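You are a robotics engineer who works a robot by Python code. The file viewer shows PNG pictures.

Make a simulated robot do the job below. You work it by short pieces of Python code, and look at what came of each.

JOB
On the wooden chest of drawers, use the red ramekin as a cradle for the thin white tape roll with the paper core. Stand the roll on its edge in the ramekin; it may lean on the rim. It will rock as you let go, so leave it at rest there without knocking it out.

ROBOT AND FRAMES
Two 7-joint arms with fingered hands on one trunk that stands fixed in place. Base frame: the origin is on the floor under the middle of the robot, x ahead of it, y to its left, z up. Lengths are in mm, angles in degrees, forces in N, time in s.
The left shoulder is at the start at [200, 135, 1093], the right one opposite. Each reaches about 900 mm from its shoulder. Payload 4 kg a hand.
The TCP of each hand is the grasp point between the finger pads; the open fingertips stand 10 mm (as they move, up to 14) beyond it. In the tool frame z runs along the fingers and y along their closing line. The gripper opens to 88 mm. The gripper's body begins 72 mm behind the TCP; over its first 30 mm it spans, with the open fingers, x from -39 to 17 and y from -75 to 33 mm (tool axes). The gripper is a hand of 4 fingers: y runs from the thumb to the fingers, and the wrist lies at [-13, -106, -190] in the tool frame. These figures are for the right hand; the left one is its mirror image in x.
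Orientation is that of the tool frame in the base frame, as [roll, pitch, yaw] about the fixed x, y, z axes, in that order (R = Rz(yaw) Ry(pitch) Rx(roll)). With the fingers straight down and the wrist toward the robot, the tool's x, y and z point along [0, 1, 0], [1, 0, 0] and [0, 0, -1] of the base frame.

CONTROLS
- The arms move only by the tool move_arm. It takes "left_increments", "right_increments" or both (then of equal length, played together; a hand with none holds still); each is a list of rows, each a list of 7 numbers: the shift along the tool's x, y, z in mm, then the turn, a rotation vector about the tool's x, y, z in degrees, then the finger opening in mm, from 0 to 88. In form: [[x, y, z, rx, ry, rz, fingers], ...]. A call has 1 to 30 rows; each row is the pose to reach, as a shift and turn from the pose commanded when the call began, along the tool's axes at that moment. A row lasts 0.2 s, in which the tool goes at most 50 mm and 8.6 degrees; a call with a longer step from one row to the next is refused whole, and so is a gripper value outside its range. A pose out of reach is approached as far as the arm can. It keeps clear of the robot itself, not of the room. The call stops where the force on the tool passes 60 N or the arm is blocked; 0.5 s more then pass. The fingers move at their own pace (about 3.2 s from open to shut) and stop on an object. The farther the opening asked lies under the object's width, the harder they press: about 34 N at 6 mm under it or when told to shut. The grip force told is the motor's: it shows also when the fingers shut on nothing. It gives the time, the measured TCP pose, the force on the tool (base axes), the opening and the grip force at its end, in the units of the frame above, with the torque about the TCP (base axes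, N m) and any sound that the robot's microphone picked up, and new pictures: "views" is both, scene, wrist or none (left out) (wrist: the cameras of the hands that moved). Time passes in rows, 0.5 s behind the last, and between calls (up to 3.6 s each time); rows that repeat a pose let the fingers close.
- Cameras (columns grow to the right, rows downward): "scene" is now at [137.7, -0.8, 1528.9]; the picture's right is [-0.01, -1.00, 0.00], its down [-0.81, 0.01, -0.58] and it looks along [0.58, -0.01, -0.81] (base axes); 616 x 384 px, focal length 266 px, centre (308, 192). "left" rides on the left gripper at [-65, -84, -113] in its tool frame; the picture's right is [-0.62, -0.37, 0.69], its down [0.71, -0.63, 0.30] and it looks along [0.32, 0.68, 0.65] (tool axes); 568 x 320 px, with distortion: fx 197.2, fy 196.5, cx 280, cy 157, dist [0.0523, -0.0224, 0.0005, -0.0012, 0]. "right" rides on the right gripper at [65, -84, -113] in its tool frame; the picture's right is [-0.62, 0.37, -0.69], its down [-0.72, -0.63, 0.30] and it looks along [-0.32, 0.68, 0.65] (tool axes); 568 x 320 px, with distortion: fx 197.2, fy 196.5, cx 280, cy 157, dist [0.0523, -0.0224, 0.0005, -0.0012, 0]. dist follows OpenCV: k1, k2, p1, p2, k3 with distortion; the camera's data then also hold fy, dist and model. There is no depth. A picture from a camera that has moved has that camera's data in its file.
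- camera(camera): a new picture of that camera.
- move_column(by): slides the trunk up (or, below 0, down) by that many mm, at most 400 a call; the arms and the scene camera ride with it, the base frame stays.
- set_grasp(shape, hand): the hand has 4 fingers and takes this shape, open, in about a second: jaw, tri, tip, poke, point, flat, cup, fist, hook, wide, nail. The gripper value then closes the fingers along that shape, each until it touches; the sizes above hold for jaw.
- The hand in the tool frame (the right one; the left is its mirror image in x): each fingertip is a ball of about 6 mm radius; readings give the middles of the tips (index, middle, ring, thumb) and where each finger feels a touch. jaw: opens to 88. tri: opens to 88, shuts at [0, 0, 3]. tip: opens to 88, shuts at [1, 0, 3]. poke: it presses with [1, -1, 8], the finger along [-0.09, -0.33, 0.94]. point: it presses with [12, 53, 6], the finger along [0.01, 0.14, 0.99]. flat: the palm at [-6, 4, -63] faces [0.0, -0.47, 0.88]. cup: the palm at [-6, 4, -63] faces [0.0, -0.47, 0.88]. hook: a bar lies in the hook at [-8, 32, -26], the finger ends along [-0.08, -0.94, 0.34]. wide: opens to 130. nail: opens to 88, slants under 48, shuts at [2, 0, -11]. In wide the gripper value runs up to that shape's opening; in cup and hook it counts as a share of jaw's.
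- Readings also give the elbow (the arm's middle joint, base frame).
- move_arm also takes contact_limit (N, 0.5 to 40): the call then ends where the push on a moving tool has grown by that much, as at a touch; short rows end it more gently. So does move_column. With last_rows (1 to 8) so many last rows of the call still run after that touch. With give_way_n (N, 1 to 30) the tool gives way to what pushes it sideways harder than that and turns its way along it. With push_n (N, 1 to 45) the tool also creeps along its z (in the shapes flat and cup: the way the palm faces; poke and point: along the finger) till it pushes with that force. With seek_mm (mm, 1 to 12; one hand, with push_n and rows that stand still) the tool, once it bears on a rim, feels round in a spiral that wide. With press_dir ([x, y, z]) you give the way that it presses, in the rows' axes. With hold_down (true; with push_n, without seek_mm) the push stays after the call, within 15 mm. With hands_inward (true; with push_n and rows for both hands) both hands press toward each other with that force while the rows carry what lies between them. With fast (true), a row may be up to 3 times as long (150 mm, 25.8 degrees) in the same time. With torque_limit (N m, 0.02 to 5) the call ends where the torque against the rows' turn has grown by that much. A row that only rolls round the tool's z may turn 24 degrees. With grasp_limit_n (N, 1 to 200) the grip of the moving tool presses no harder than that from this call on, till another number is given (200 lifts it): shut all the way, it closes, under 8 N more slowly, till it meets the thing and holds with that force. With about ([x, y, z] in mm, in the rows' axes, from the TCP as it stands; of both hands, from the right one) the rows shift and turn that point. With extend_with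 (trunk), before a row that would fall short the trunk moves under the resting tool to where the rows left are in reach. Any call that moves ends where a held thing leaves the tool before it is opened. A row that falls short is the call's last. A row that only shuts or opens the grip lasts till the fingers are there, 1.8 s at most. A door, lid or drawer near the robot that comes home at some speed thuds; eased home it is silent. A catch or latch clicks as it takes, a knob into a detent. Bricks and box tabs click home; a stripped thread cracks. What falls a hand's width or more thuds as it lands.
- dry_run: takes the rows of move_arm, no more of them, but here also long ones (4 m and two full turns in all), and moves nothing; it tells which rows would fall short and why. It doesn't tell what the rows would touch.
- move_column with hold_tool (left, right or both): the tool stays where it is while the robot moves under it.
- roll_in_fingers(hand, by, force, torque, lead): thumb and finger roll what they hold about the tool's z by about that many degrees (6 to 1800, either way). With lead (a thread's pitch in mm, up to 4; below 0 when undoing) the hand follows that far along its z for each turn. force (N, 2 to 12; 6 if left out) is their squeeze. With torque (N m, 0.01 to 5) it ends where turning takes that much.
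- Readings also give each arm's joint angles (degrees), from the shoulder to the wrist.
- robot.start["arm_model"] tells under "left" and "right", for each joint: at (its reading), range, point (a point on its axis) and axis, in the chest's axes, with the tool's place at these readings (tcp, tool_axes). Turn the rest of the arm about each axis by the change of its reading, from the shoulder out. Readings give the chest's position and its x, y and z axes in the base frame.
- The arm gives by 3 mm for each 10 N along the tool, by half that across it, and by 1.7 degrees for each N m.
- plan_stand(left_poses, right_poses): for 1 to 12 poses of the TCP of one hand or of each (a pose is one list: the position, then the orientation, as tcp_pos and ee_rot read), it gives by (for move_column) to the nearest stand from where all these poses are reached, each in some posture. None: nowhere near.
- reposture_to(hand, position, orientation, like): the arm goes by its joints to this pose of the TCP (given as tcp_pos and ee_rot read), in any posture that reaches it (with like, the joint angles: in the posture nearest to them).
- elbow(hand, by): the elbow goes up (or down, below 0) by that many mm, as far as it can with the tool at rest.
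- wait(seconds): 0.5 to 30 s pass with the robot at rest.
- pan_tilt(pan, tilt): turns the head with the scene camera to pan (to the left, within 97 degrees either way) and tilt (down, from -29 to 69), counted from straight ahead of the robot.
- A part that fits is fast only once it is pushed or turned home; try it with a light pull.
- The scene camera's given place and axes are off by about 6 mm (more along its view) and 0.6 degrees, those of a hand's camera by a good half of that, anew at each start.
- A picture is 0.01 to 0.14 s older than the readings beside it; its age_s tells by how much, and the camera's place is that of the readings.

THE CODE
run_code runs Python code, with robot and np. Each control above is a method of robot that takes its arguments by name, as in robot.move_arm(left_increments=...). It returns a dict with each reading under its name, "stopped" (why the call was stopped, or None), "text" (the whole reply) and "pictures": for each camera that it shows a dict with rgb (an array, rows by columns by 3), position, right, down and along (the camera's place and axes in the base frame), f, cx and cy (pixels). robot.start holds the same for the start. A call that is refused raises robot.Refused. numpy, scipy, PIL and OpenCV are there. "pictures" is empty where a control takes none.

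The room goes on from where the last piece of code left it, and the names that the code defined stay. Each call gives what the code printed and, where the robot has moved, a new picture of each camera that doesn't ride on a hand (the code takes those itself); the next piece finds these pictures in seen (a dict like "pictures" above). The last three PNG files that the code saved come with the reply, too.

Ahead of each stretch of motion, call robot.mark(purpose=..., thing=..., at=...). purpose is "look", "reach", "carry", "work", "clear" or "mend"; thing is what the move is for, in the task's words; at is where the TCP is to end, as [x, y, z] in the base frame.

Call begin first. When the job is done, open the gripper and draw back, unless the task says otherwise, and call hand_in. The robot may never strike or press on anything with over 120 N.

Request:
begin()

```text
The code runs in /workdir/runs/start0.
time_s: 0.0
left_tcp_pos: [542.9, 356.3, 1054.7]
left_ee_rot: [-179.9, 0.0, 90.0]
left_force: [-0.2, 0.9, 0.0]
left_wrist_torque: [0.03, -0.02, 0.01]
left_gripper_width: 87.6
left_finger_force: 0.2
left_shape: jaw
left_fingertips: [[-4.9, 48.8, 2.1], [9.0, 50.0, 3.2], [23.6, 50.2, 0.0], [0.9, -49.9, 0.9]]
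left_joint angles: [45.8, 6.9, 1.0, 128.2, 58.1, 29.8, -92.8]
left_elbow: [257.4, 190.8, 1445.5]
right_tcp_pos: [567.4, -221.1, 1095.5]
right_ee_rot: [-179.9, -0.1, 89.9]
right_force: [0.2, 0.4, 0.4]
right_wrist_torque: [0.0, 0.02, 0.04]
right_gripper_width: 87.7
right_finger_force: 0.0
right_shape: jaw
right_fingertips: [[4.9, 49.3, 2.2], [-8.7, 49.8, 3.0], [-22.9, 50.1, 0.3], [-0.1, -49.6, 1.4]]
right_joint angles: [19.9, -5.3, -0.7, 133.4, 36.6, 20.5, -51.5]
right_elbow: [203.2, -139.9, 1454.3]
trunk travel left (down, up): [-548.0, 222.0]
chest position: [201.2, 0.2, 1093.1]
chest axes: [[1.0, 0.0, -0.0011], [0.0, 1.0, -0.0001], [0.0011, 0.0001, 1.0]]
head pan, tilt: [-0.7, 54.5]
at 0 s; pictures: scene
```

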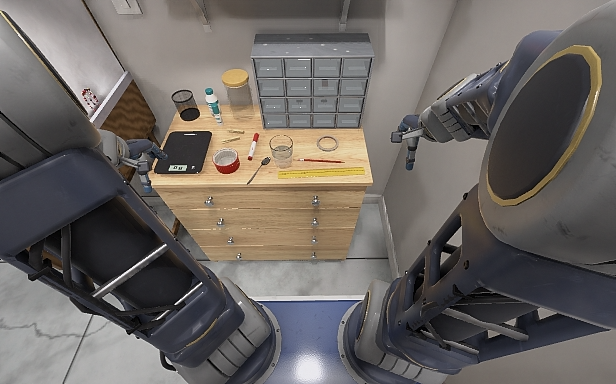

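```python
from PIL import Image
import json
print(robot.start.keys())
print(robot.start['arm_model'])
pics={}
for c in ['scene','left','right']:
    r=robot.camera(camera=c)
    p=r['pictures'][c]; pics[c]=p
    print(c,{k:v for k,v in p.items() if k!='rgb'})
im=Image.fromarray(pics['scene']['rgb'])
im.crop((140,40,400,210)).resize((1560,1020),Image.LANCZOS).save('s.png')
Image.fromarray(pics['left']['rgb']).resize((1136,640),Image.LANCZOS).save('l.png')
Image.fromarray(pics['right']['rgb']).resize((1136,640),Image.LANCZOS).save('r.png')
```

```text
dict_keys(['stopped', 'text', 'time_s', 'left_tcp_pos', 'left_ee_rot', 'left_force', 'left_wrist_torque', 'left_gripper_width', 'left_finger_force', 'left_shape', 'left_fingertips', 'left_joint angles', 'left_elbow', 'right_tcp_pos', 'right_ee_rot', 'right_force', 'right_wrist_torque', 'right_gripper_width', 'right_finger_force', 'right_shape', 'right_fingertips', 'right_joint angles', 'right_elbow', 'trunk travel left (down, up)', 'chest position', 'chest axes', 'head pan, tilt', 'pictures', 'arm_model'])
{'left': {'at': [45.77, 6.88, 1.03, 128.16, 58.11, 29.8, -92.79], 'range': [[-124.0, 124.0], [-84.0, 118.0], [-147.0, 147.0], [2.0, 147.0], [-164.0, 164.0], [-115.0, 115.0], [-172.0, 172.0]], 'point': [[-1.1, 134.9, -149.5], [-1.2, 134.9, 0.5], [7.7, 144.1, 107.9], [54.6, 191.6, 354.0], [124.6, 260.9, 307.8], [234.1, 368.8, 154.2], [276.3, 368.8, 98.3]], 'axis': [[-0.0011, -0.0001, 1.0], [-0.7166, 0.6975, -0.0007], [-0.0825, -0.0858, -0.9929], [-0.704, 0.7102, -0.0029], [-0.5037, -0.4965, 0.707], [-0.797, -0.0487, -0.602], [-0.6027, -0.0001, 0.798]], 'slides': [False, False, False, False, False, False, False], 'tcp': [340.2, 356.2, -35.5], 'tool_axes': [[0.0, 1.0, 0.0001], [1.0, 0.0, 0.0011], [0.0011, 0.0001, -1.0]]}, 'right':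 {'at': [19.89, -5.32, -0.67, 133.4, 36.58, 20.54, -51.49], 'range': [[-124.0, 124.0], [-84.0, 118.0], [-147.0, 147.0], [2.0, 147.0], [-164.0, 164.0], [-115.0, 115.0], [-172.0, 172.0]], 'point': [[-1.1, -135.1, -149.5], [-1.2, -135.1, 0.5], [-10.8, -131.7, 108.1], [1.5, -136.7, 362.8], [98.3, -173.0, 328.9], [258.6, -232.9, 195.0], [300.8, -233.0, 139.1]], 'axis': [[0.0011, 0.0001, -1.0], [0.3402, 0.9403, 0.0005], [-0.0882, 0.0314, 0.9956], [0.3511, 0.9363, 0.0016], [0.7379, -0.2756, -0.6161], [0.6255, 0.6223, 0.4707], [0.602, -0.0011, -0.7985]], 'slides': [False, False, False, False, False, False, False], 'tcp': [364.6, -220.5, 5.2], 'tool_axes': [[0.001, 1.0, -0.0006], [1.0, -0.001, 0.0003], [0.0003, -0.0006, -1.0]]}}
scene {'position': array([ 1.3770e+02, -8.0000e-01,  1.5289e+03]), 'right': array([-1.300e-02, -9.999e-01,  1.000e-04]), 'down': array([-0.8148,  0.0105, -0.5797]), 'along': array([ 0.5796, -0.0076, -0.8149]), 'f': 266.2, 'cx': 308.0, 'cy': 192.0, 'age_s': 0.035}
left {'position': array([ 459.9,  290.6, 1166.3]), 'right': array([-0.3696, -0.6205, -0.6917]), 'down': array([-0.6293,  0.7149, -0.3049]), 'along': array([ 0.6836,  0.3226, -0.6547]), 'f': 197.2, 'cx': 280.0, 'cy': 157.0, 'fy': 196.5, 'dist': array([ 0.0523, -0.0224,  0.0005, -0.0012,  0.    ]), 'model': 'radial', 'age_s': 0.026}
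right {'position': array([ 483. , -155.2, 1208.5]), 'right': array([ 0.3706, -0.6195,  0.692 ]), 'down': array([-0.6304, -0.715 , -0.3026]), 'along': array([ 0.6822, -0.324 , -0.6555]), 'f': 197.2, 'cx': 280.0, 'cy': 157.0, 'fy': 196.5, 'dist': array([ 0.0523, -0.0224,  0.0005, -0.0012,  0.    ]), 'model': 'radial', 'age_s': 0.025}
at 0 s; pictures: s.png, l.png, r.png
```

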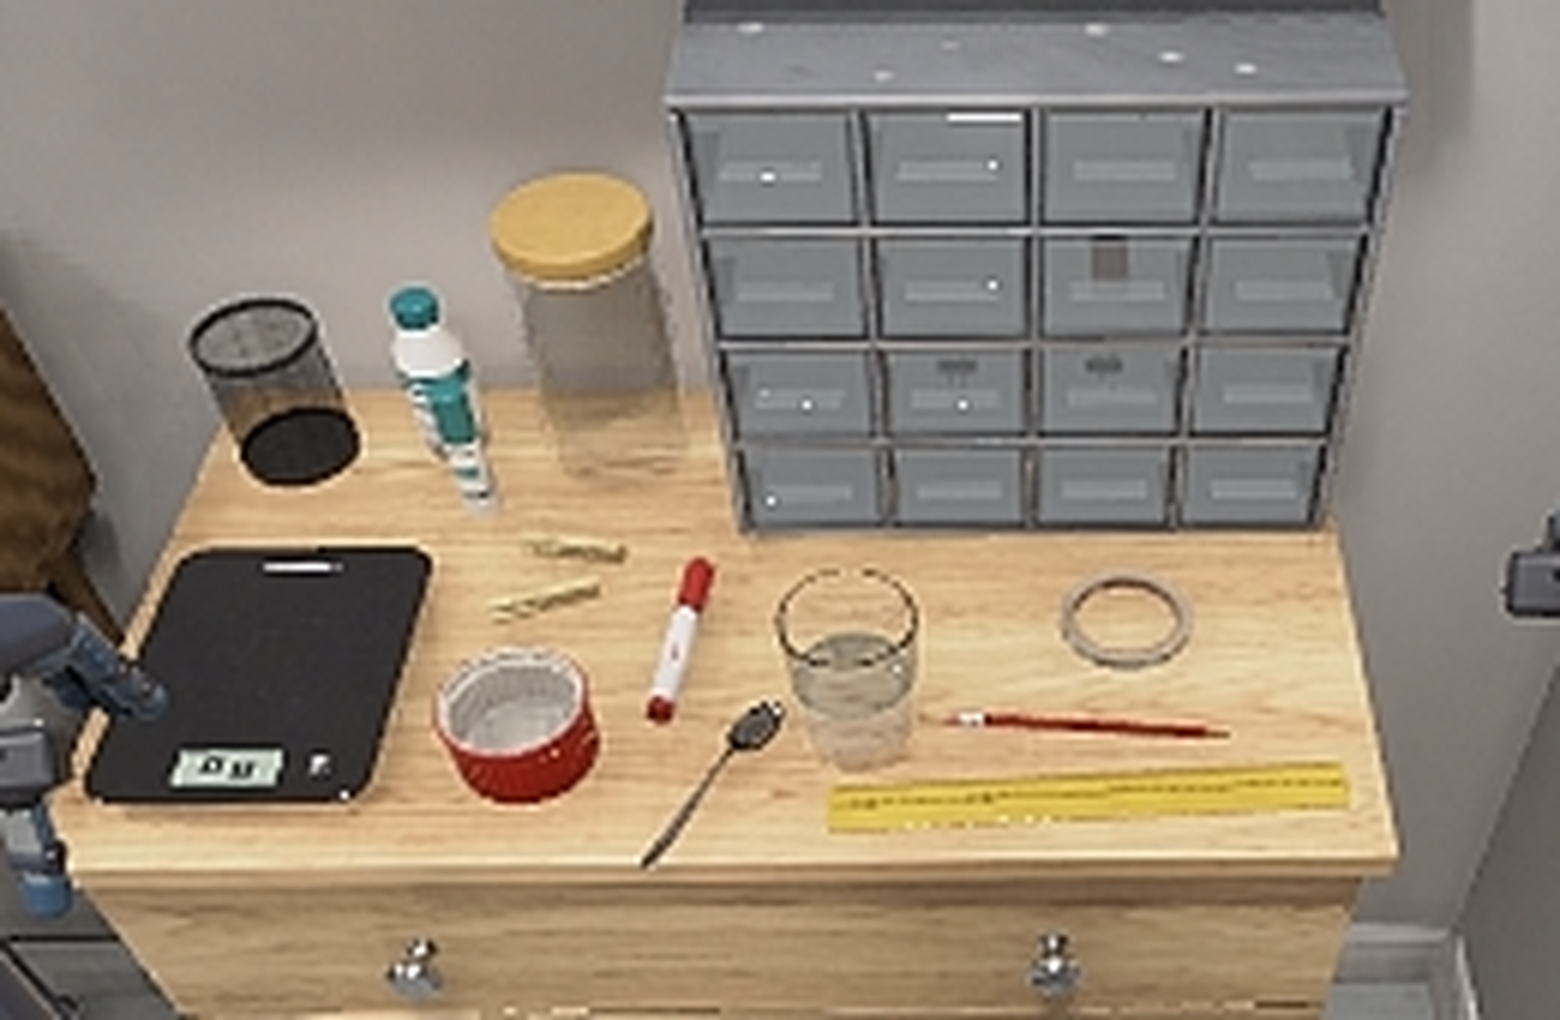

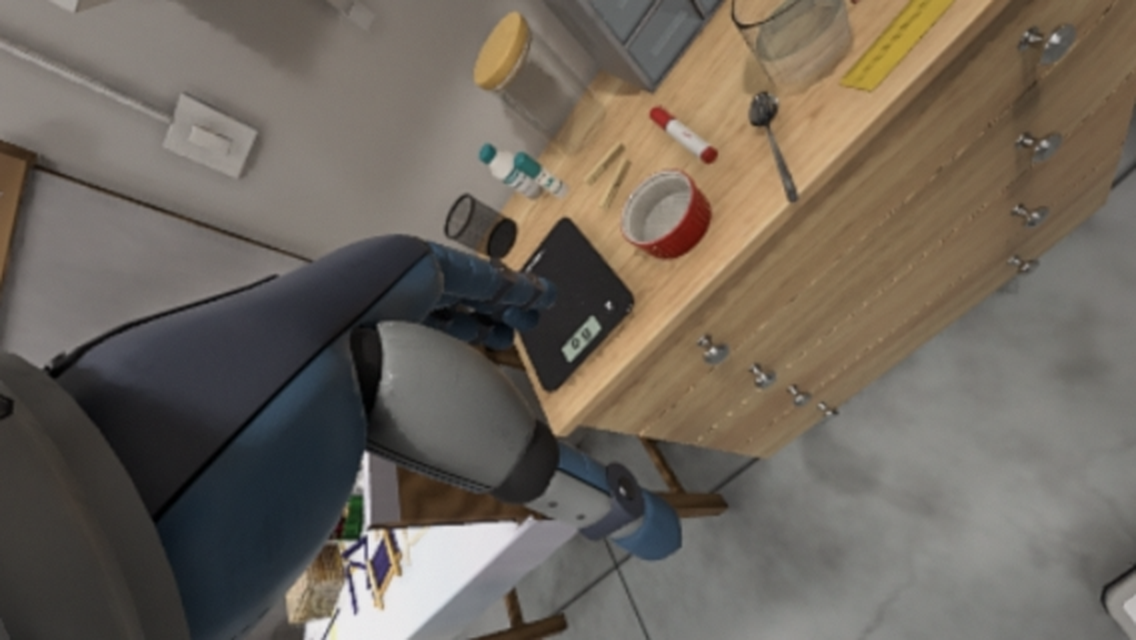

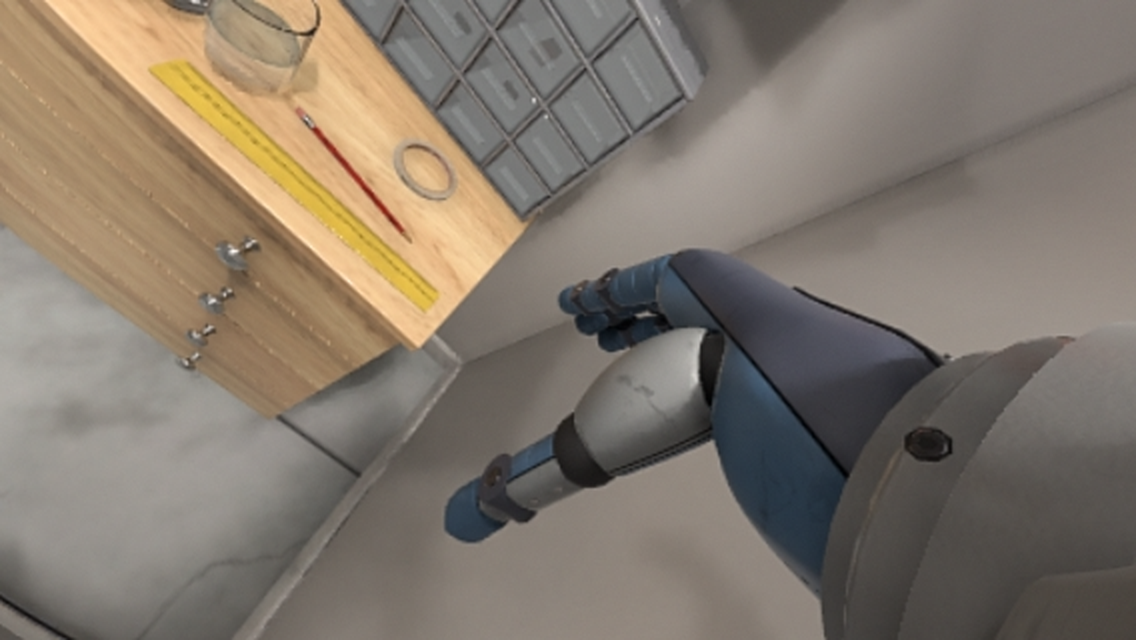

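```python
import cv2
from scipy.spatial.transform import Rotation as Rot
from scipy.optimize import least_squares
from PIL import ImageDraw
def KD(p):
    K=np.array([[p['f'],0,p['cx']],[0,p.get('fy',p['f']),p['cy']],[0,0,1.]])
    return K,np.array(p.get('dist',np.zeros(5)),float)
def Rc(p):
    M=np.array([p['right'],p['down'],p['along']],float)
    u,s,vt=np.linalg.svd(M); return u@vt
def ray(p,uv):
    K,D=KD(p)
    n=cv2.undistortPoints(np.array([[uv]],float),K,D)[0,0]
    d=Rc(p).T@np.array([n[0],n[1],1.]); return np.array(p['position'],float),d/np.linalg.norm(d)
def proj(p,X):
    K,D=KD(p); X=np.atleast_2d(np.array(X,float))
    Xc=(X-p['position'])@Rc(p).T
    return cv2.projectPoints(Xc,np.zeros(3),np.zeros(3),K,D)[0][:,0]
def onz(p,uv,z):
    o,d=ray(p,uv); return o+d*(z-o[2])/d[2]
def tri(obs):
    A=np.zeros((3,3));b=np.zeros(3);rs=[]
    for p,uv in obs:
        o,d=ray(p,uv);M=np.eye(3)-np.outer(d,d);A+=M;b+=M@o;rs.append((M,o))
    X=np.linalg.solve(A,b)
    return X.round(1),[round(float(np.linalg.norm(M@(X-o))),1) for M,o in rs]
def avgpic(c,n=6):
    ps=[robot.camera(camera=c)['pictures'][c] for i in range(n)]
    p=dict(ps[-1]); p['rgb']=np.mean([q['rgb'].astype(float) for q in ps],0).round().astype(np.uint8); return p
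def zoom(p,box,s,name=None,curves=(),grid=10):
    x0,y0,x1,y1=box
    im=Image.fromarray(p['rgb']).crop(box).resize(((x1-x0)*s,(y1-y0)*s),Image.BICUBIC)
    d=ImageDraw.Draw(im)
    for x in range((x0//grid+1)*grid,x1,grid):
        X=(x-x0+.5)*s; d.line([(X,0),(X,8)],fill=(0,255,255)); d.text((X+2,8),str(x),fill=(0,255,255))
    for y in range((y0//grid+1)*grid,y1,grid):
        Y=(y-y0+.5)*s; d.line([(0,Y),(8,Y)],fill=(0,255,255)); d.text((10,Y-5),str(y),fill=(0,255,255))
    for pts,col in curves:
        for u,v in proj(p,pts):
            X=(u-x0+.5)*s;Y=(v-y0+.5)*s; d.ellipse([X-1,Y-1,X+1,Y+1],fill=col)
    if name: im.save(name)
    return im
P0={c:avgpic(c) for c in ['scene','left','right']}
zoom(P0['scene'],(205,120,380,195),9,'s.png')
zoom(P0['left'],(270,0,480,150),7,'l.png')
zoom(P0['right'],(60,0,280,185),7,'r.png')
```

```text
at 0 s; pictures: s.png, l.png, r.png
```

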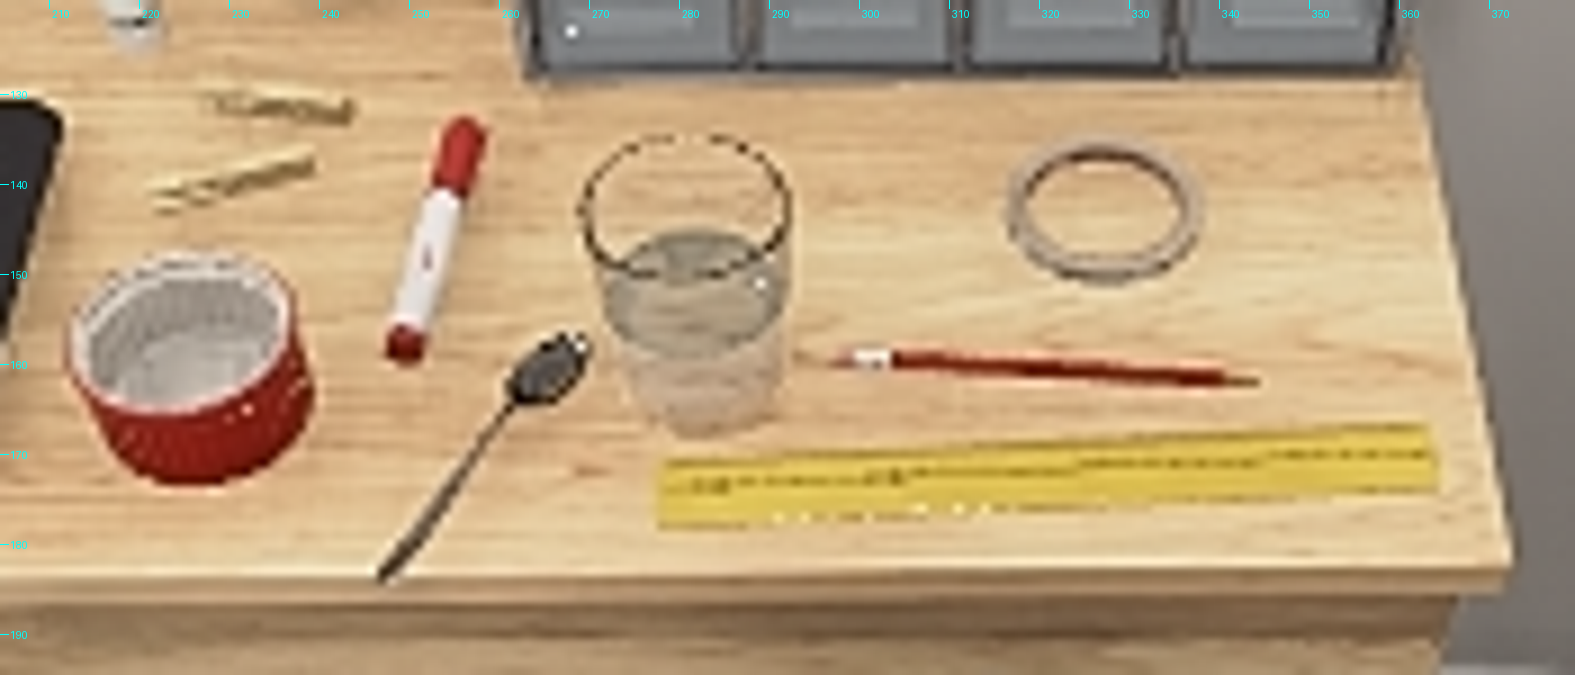

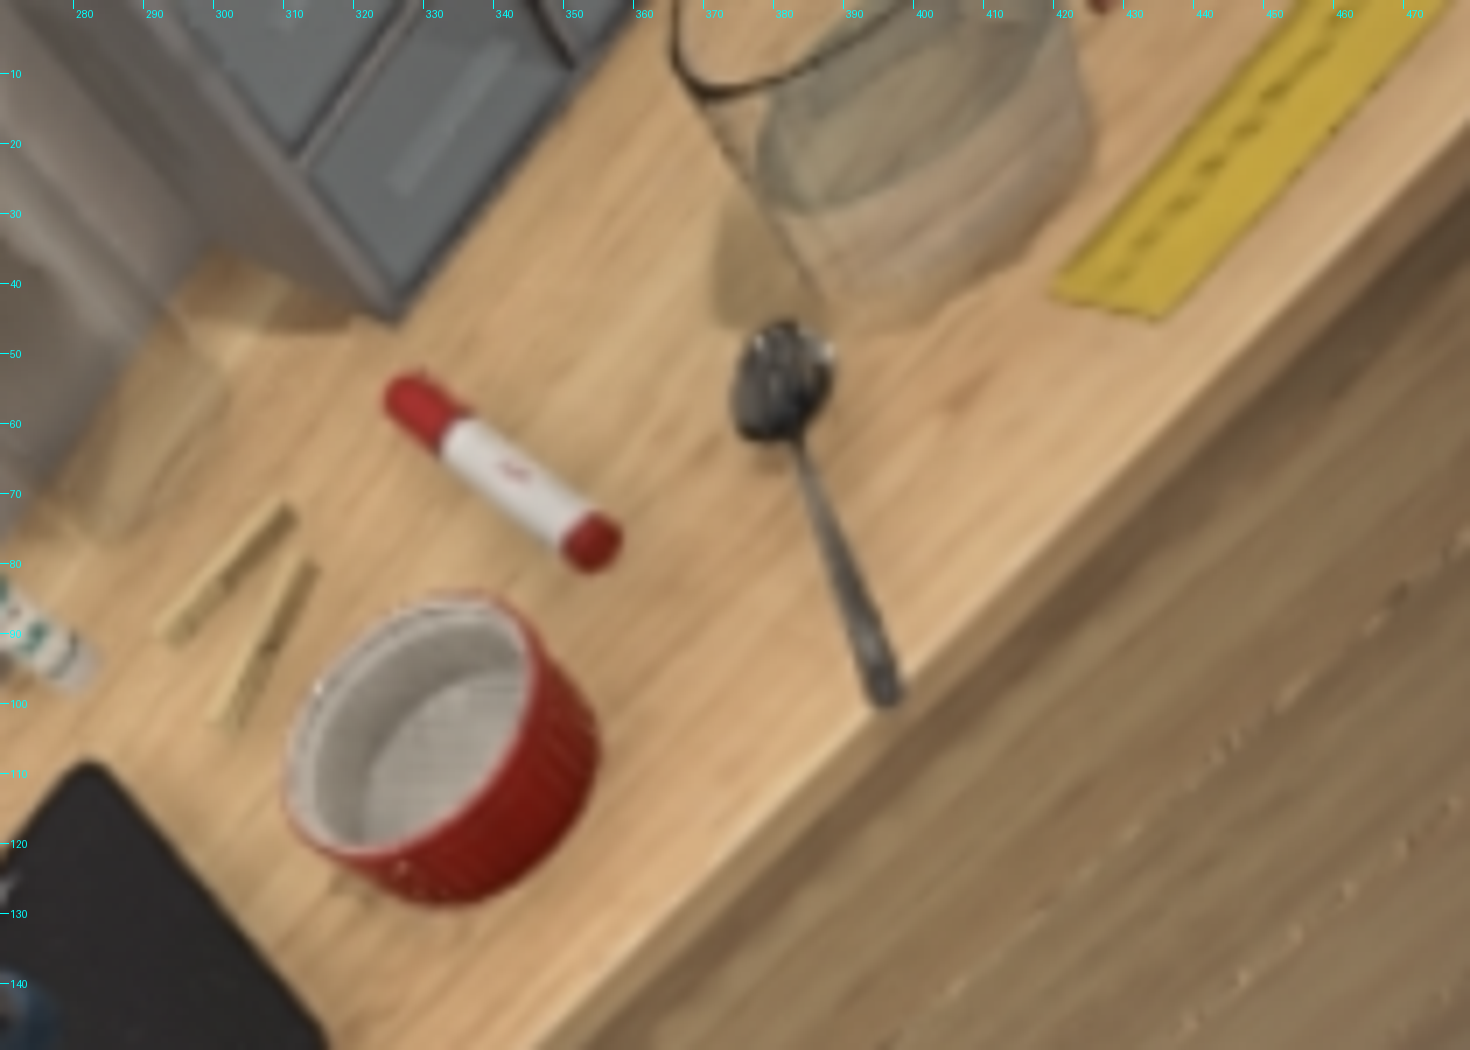

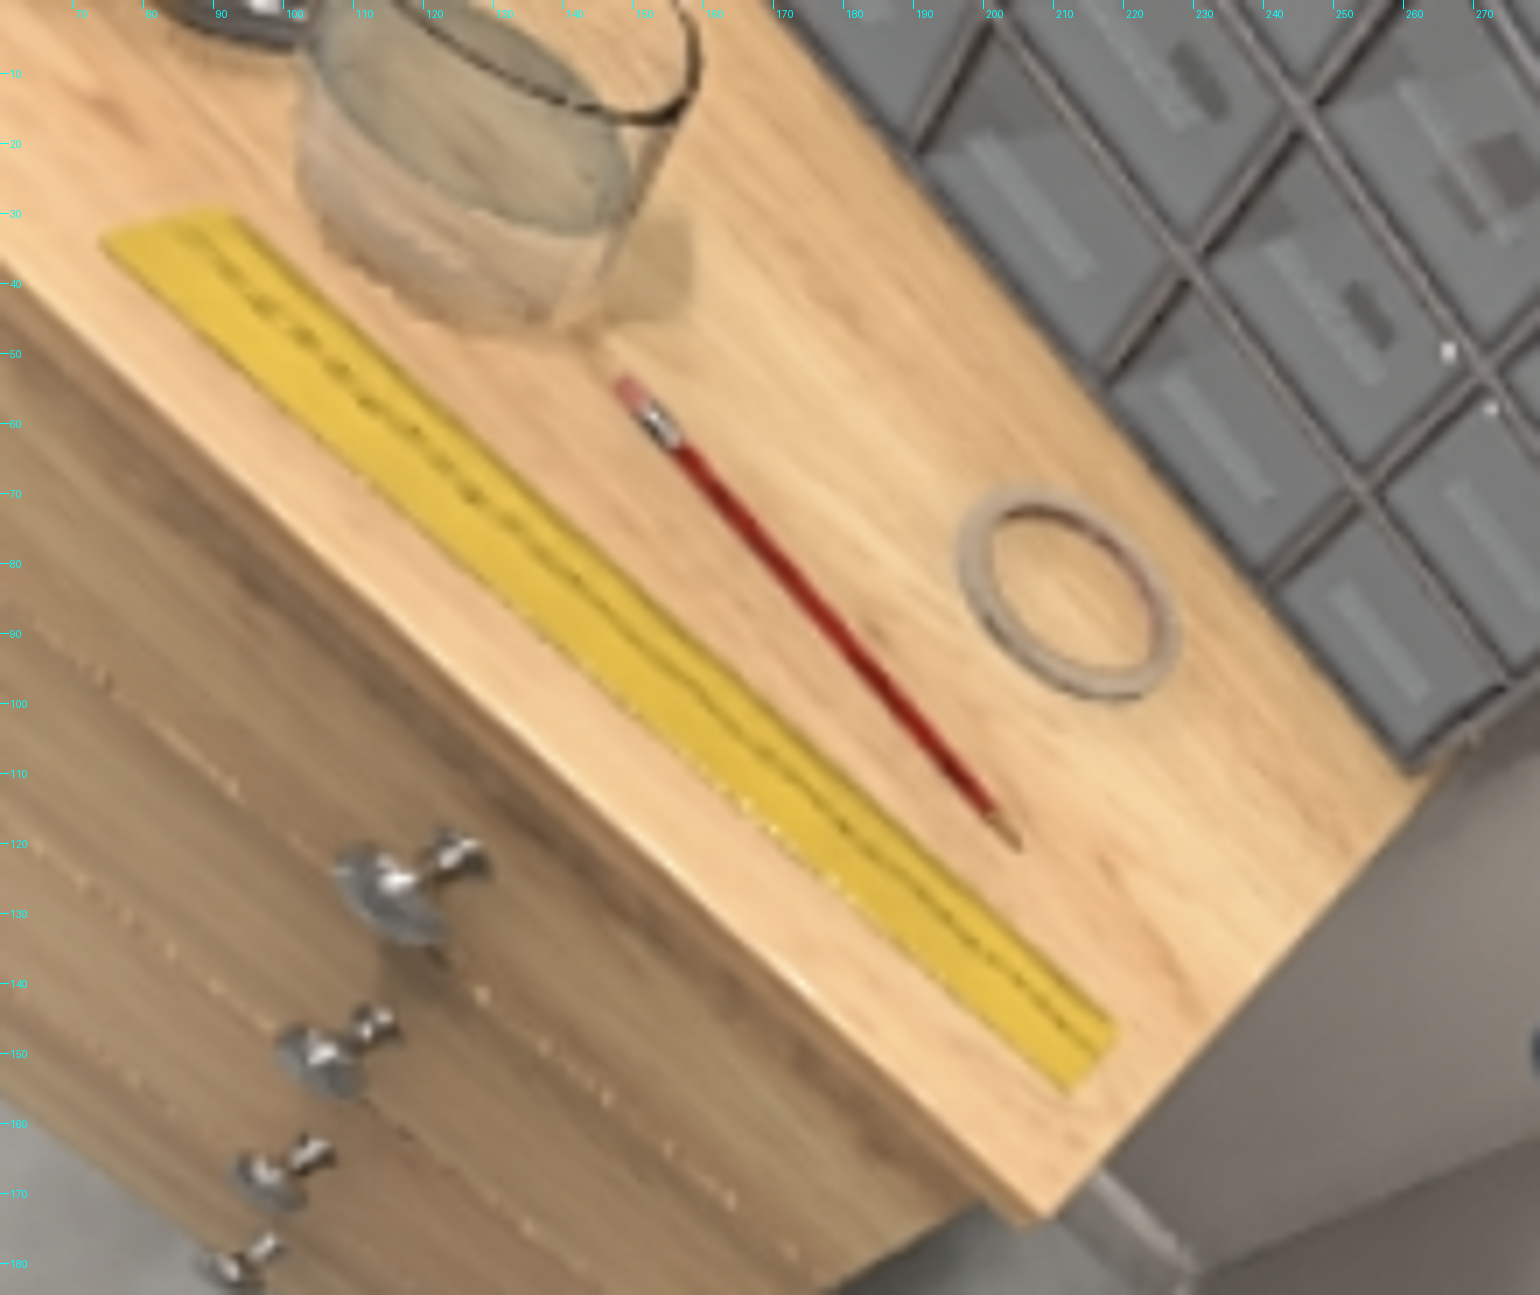

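```python
S=lambda X,Y:(P0['scene'],(205+X/9-.5,120+Y/9-.5))
L=lambda X,Y:(P0['left'],(270+X/7-.5,0+Y/7-.5))
R_=lambda X,Y:(P0['right'],(60+X/7-.5,0+Y/7-.5))
F={'ruler fl':[S(657,529),L(1165,322),R_(98,240)],
'ruler bl':[S(662,461),L(1050,292),R_(222,203)],
'ruler fr':[S(1441,489),R_(1071,1097)],
'ruler br':[S(1431,423),R_(1120,1029)],
'corner':[S(1513,566),R_(1046,1216)],
'pencil tip':[S(1262,382),R_(1023,853)],
'knot':[S(588,471),L(962,398),R_(105,110)],
'roll':[S(1105,208),R_(1069,590)],
'marker':[S(428,258),L(514,470)],
'spoon end':[S(380,580),L(888,705)],
'cab l':[S(530,82),L(396,326)],
'cab r':[S(1397,80),R_(1412,779)],
'ram':[S(183,333),L(410,722)],
}
for k,v in F.items():
    print(k,tri(v), tri(v[1:]) if len(v)==3 else '')
```

```text
ruler fl (array([718.3,  97.6, 806.2]), [5.5, 4.3, 1.3]) (array([720. ,  97.5, 808.7]), [1.5, 1.5])
ruler bl (array([749.8,  98.3, 808.5]), [5.0, 4.2, 1.1]) (array([751.1,  98.9, 810.8]), [1.8, 1.8])
ruler fr (array([ 743.5, -209.5,  789.7]), [3.2, 3.2]) 
ruler br (array([ 756.5, -202.3,  816.6]), [4.3, 4.3]) 
corner (array([ 707.3, -232. ,  786.1]), [4.2, 4.2]) 
pencil tip (array([ 781.5, -140. ,  813.1]), [3.3, 3.3]) 
knot (array([747.7, 127.5, 805.7]), [5.2, 5.3, 0.7]) (array([749.2, 128. , 808. ]), [2.7, 2.7])
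roll (array([866.3, -82.3, 826.3]), [2.5, 2.5]) 
marker (array([848.1, 198.4, 824.1]), [6.1, 6.1]) 
spoon end (array([696.7, 201.6, 803. ]), [5.0, 5.0]) 
cab l (array([970.6, 169.8, 811.1]), [7.1, 7.1]) 
cab r (array([ 917.8, -207.9,  849.1]), [3.0, 3.0]) 
ram (array([779. , 279.5, 852.5]), [4.8, 4.8])
at 0 s; pictures: none, as the robot has not moved
```

```python
def adj(p,d):
    q=dict(p); M=Rc(p); q['position']=np.array(p['position'])+M.T@d[:3]
    M2=Rot.from_rotvec(np.radians(d[3:6])).as_matrix()@M
    q['right'],q['down'],q['along']=M2; q['cx']=p['cx']-.5; q['cy']=p['cy']-.5; return q
hh={'ruler fl':2,'ruler bl':2,'ruler fr':2,'ruler br':2,'corner':0,'pencil tip':3.5,'knot':0,'roll':4,'marker':15,'spoon end':4,'cab l':0,'cab r':0}
names={id(P0[c]):i for i,c in enumerate(['scene','left','right'])}
keys=list(hh)
def res(x):
    cams=[adj(P0[c],x[6*i:6*i+6]) for i,c in enumerate(['scene','left','right'])]
    r=list(x[:6]/[4,4,7,.45,.45,.45])+list(x[6:12]/[2.3,2.3,3.5,.25,.25,.25])+list(x[12:18]/[2.3,2.3,3.5,.25,.25,.25])
    for j,k in enumerate(keys):
        X=[x[19+2*j],x[20+2*j],x[18]+hh[k]]
        for p,uv in F[k]: r+=list((proj(cams[names[id(p)]],X)[0]-uv)/.5)
    return np.array(r)
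x0=np.r_[np.zeros(18),808,np.concatenate([tri(F[k])[0][:2] for k in keys])]
s=least_squares(res,x0); x=s.x
np.set_printoptions(suppress=True,precision=2,linewidth=150)
print(x[:18].reshape(3,6),x[18],s.cost,np.sqrt(np.linalg.inv(s.jac.T@s.jac)[18,18]))
for j,k in enumerate(keys): print(k,x[19+2*j:21+2*j])
CD={c:x[6*i:6*i+6].copy() for i,c in enumerate(['scene','left','right'])}
C0={c:adj(P0[c],CD[c]) for c in CD}; ZT=x[18]
def circ(c,r,n=(0,0,1),N=60):
    n=np.array(n,float);n/=np.linalg.norm(n);a=np.cross(n,[1,0.01,0]);a/=np.linalg.norm(a);b=np.cross(n,a)
    t=np.linspace(0,2*np.pi,N,endpoint=False)[:,None]; return np.array(c)+r*(np.cos(t)*a+np.sin(t)*b)
print(tri([(C0['scene'],F['ram'][0][1]),(C0['left'],F['ram'][1][1])]))
zoom(C0['right'],(188,62,236,108),22,'r.png',grid=5)
zoom(C0['left'],(303,78,363,136),18,'l.png',grid=5)
zoom(C0['scene'],(205,140,247,180),24,'s.png',grid=5)
```

```text
[[-0.59 -1.21  1.8  -0.45  0.23 -0.03]
 [ 0.83  0.53  1.49  0.2  -0.12  0.01]
 [ 0.82  0.01 -1.83  0.06  0.01 -0.14]] 805.443093802751 6.854234810541408 4.724506065627334
ruler fl [719.69  98.52]
ruler bl [751.81  99.93]
ruler fr [ 734.93 -206.19]
ruler br [ 767.64 -203.54]
corner [ 698.84 -227.08]
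pencil tip [ 789.3  -139.96]
knot [749.39 129.14]
roll [888.76 -80.63]
marker [854.19 199.99]
spoon end [694.33 203.39]
cab l [980.48 171.55]
cab r [ 975.86 -218.44]
(array([781.2, 281.3, 852.3]), [0.7, 0.7])
at 0 s; pictures: r.png, l.png, s.png
```

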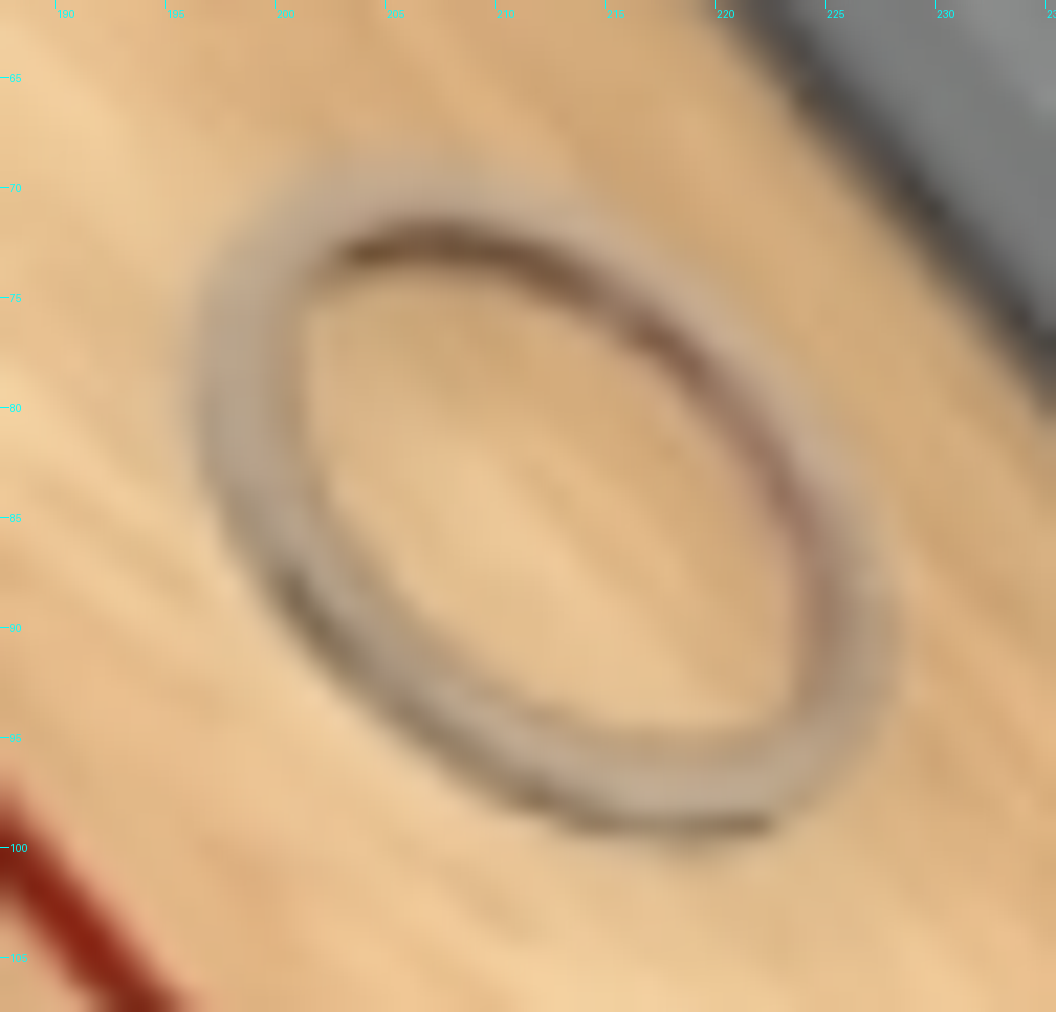

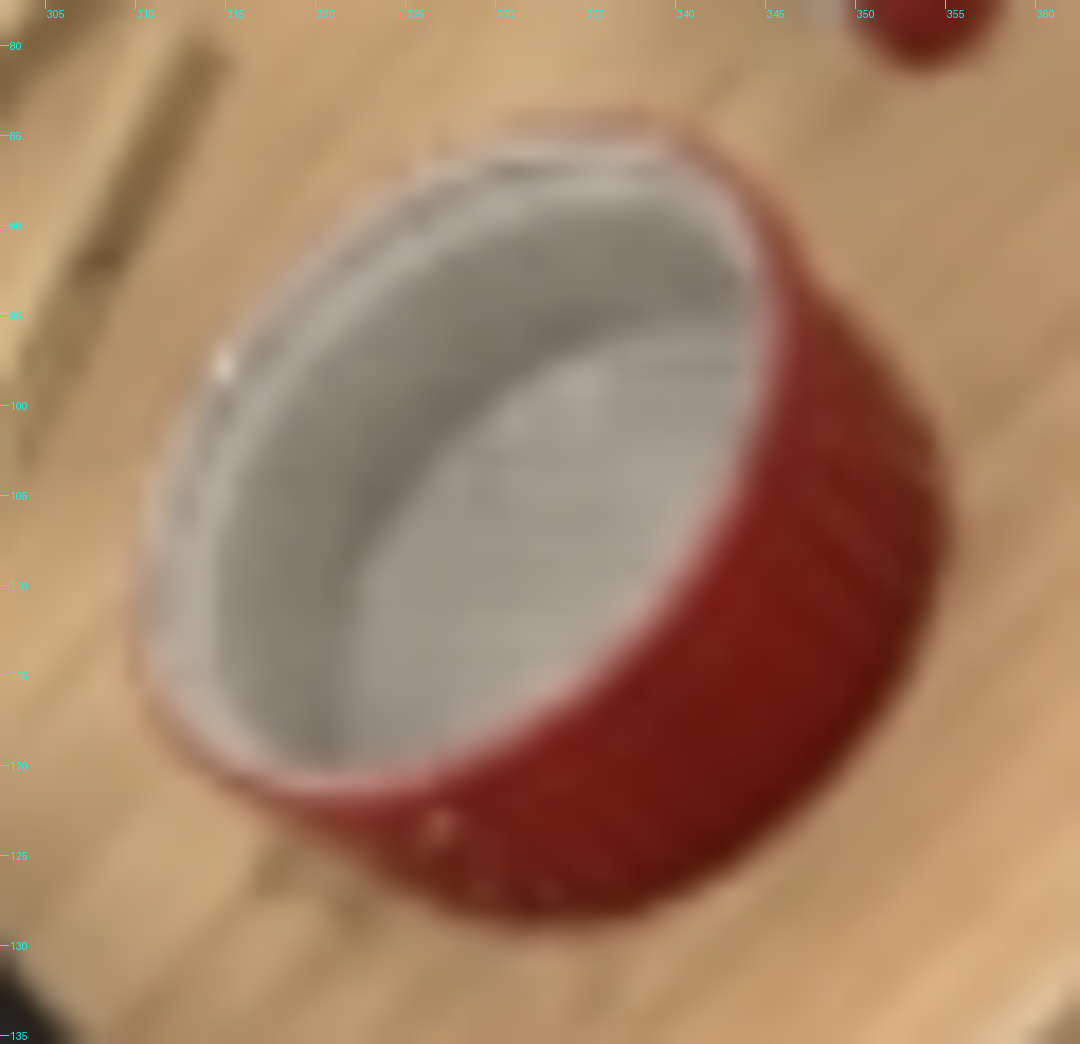

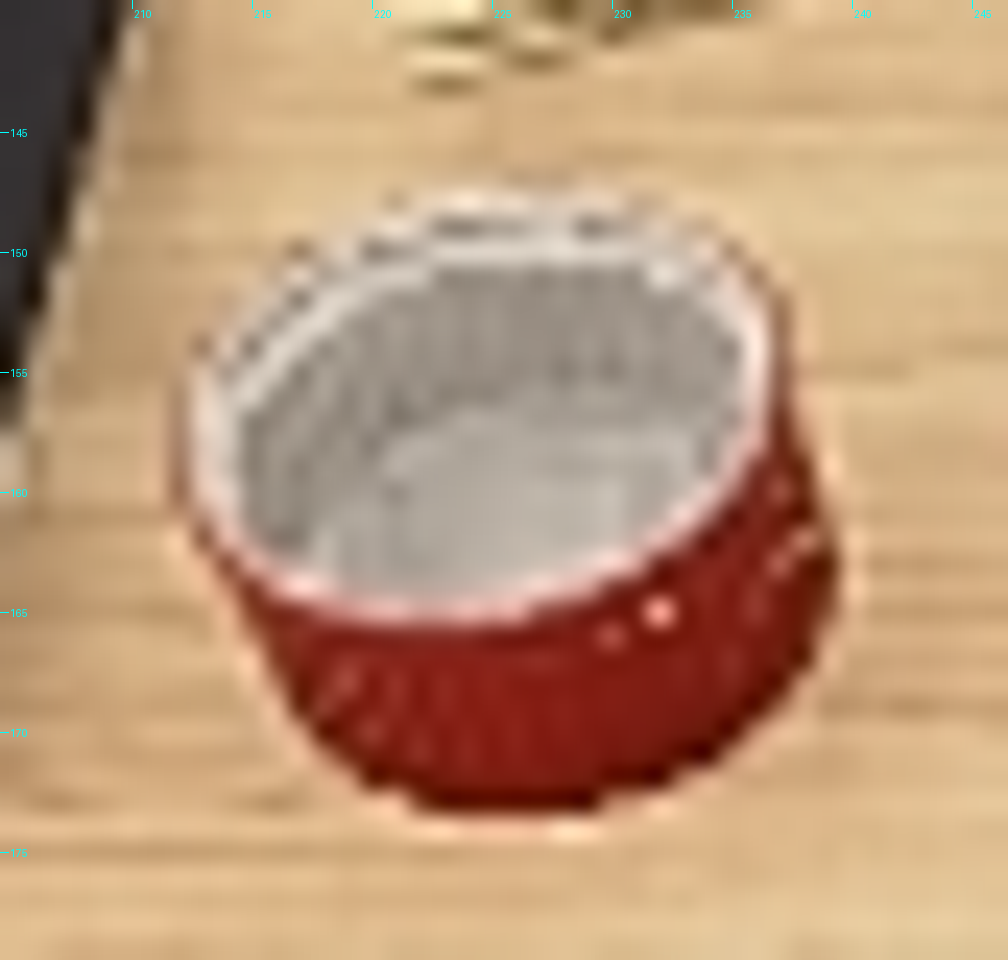

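```python
def fitc(P):
    P=np.array(P)[:,:2];A=np.c_[2*P,np.ones(len(P))];s=np.linalg.lstsq(A,(P**2).sum(1),rcond=None)[0]
    r=np.sqrt(s[2]+s[0]**2+s[1]**2);return s[:2],round(r,2),round(np.std(np.linalg.norm(P-s[:2],axis=1)),2)
def zp(box,s,pts): return [(box[0]+X/s-.5,box[1]+Y/s-.5) for X,Y in pts]
out=zp((188,62),22,[(190,370),(225,250),(310,170),(420,148),(560,190),(720,305),(840,460),(902,630),(880,730),(790,805)])
inn=zp((188,62),22,[(303,400),(315,280),(430,220),(570,255),(700,345),(800,470),(843,610),(800,715),(680,738),(540,705),(410,610),(330,500)])
print('roll out',fitc([onz(C0['right'],u,ZT+6) for u in out]),'in',fitc([onz(C0['right'],u,ZT+6) for u in inn]))
rim=zp((303,78),18,[(145,600),(160,470),(225,345),(330,235),(440,160),(560,132),(680,150),(755,230),(783,330),(755,470),(670,615),(560,718),(440,778),(320,800),(200,745)])
print('rim',fitc([onz(C0['left'],u,852.3) for u in rim]))
rim=zp((205,140),24,[(190,430),(215,345),(320,245),(480,185),(640,195),(750,280),(775,360),(740,480),(620,578),(450,625),(300,603),(210,520)])
print('rim',fitc([onz(C0['scene'],u,852.3) for u in rim]))
rc=np.array([781,281.5])
zoom(C0['left'],(303,78,363,136),18,'l.png',grid=5,curves=[(circ([*rc,852],42),'cyan'),(circ([*rc,845],38),'yellow'),(circ([*rc,812],36),'lime'),(circ([*rc,ZT],40),'blue')])
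tc=np.array([887,-80.6])
zoom(C0['right'],(188,62,236,108),22,'r.png',grid=5,curves=[(circ([*tc,ZT+6],42),'cyan'),(circ([*tc,ZT+6],34),'yellow'),(circ([*tc,ZT],34),'lime'),(circ([*tc,ZT],42),'blue')])
zoom(C0['scene'],(310,128,345,158),28,'s.png',grid=5,curves=[(circ([*tc,ZT+6],42),'cyan'),(circ([*tc,ZT+6],34),'yellow'),(circ([*tc,ZT],34),'lime'),(circ([*tc,ZT],42),'blue')])
```

```text
roll out (array([889.34, -81.92]), np.float64(42.77), np.float64(0.69)) in (array([891.2 , -82.21]), np.float64(33.37), np.float64(0.56))
rim (array([781.97, 283.7 ]), np.float64(42.92), np.float64(0.59))
rim (array([784.19, 282.51]), np.float64(42.88), np.float64(0.85))
at 0 s; pictures: l.png, r.png, s.png
```

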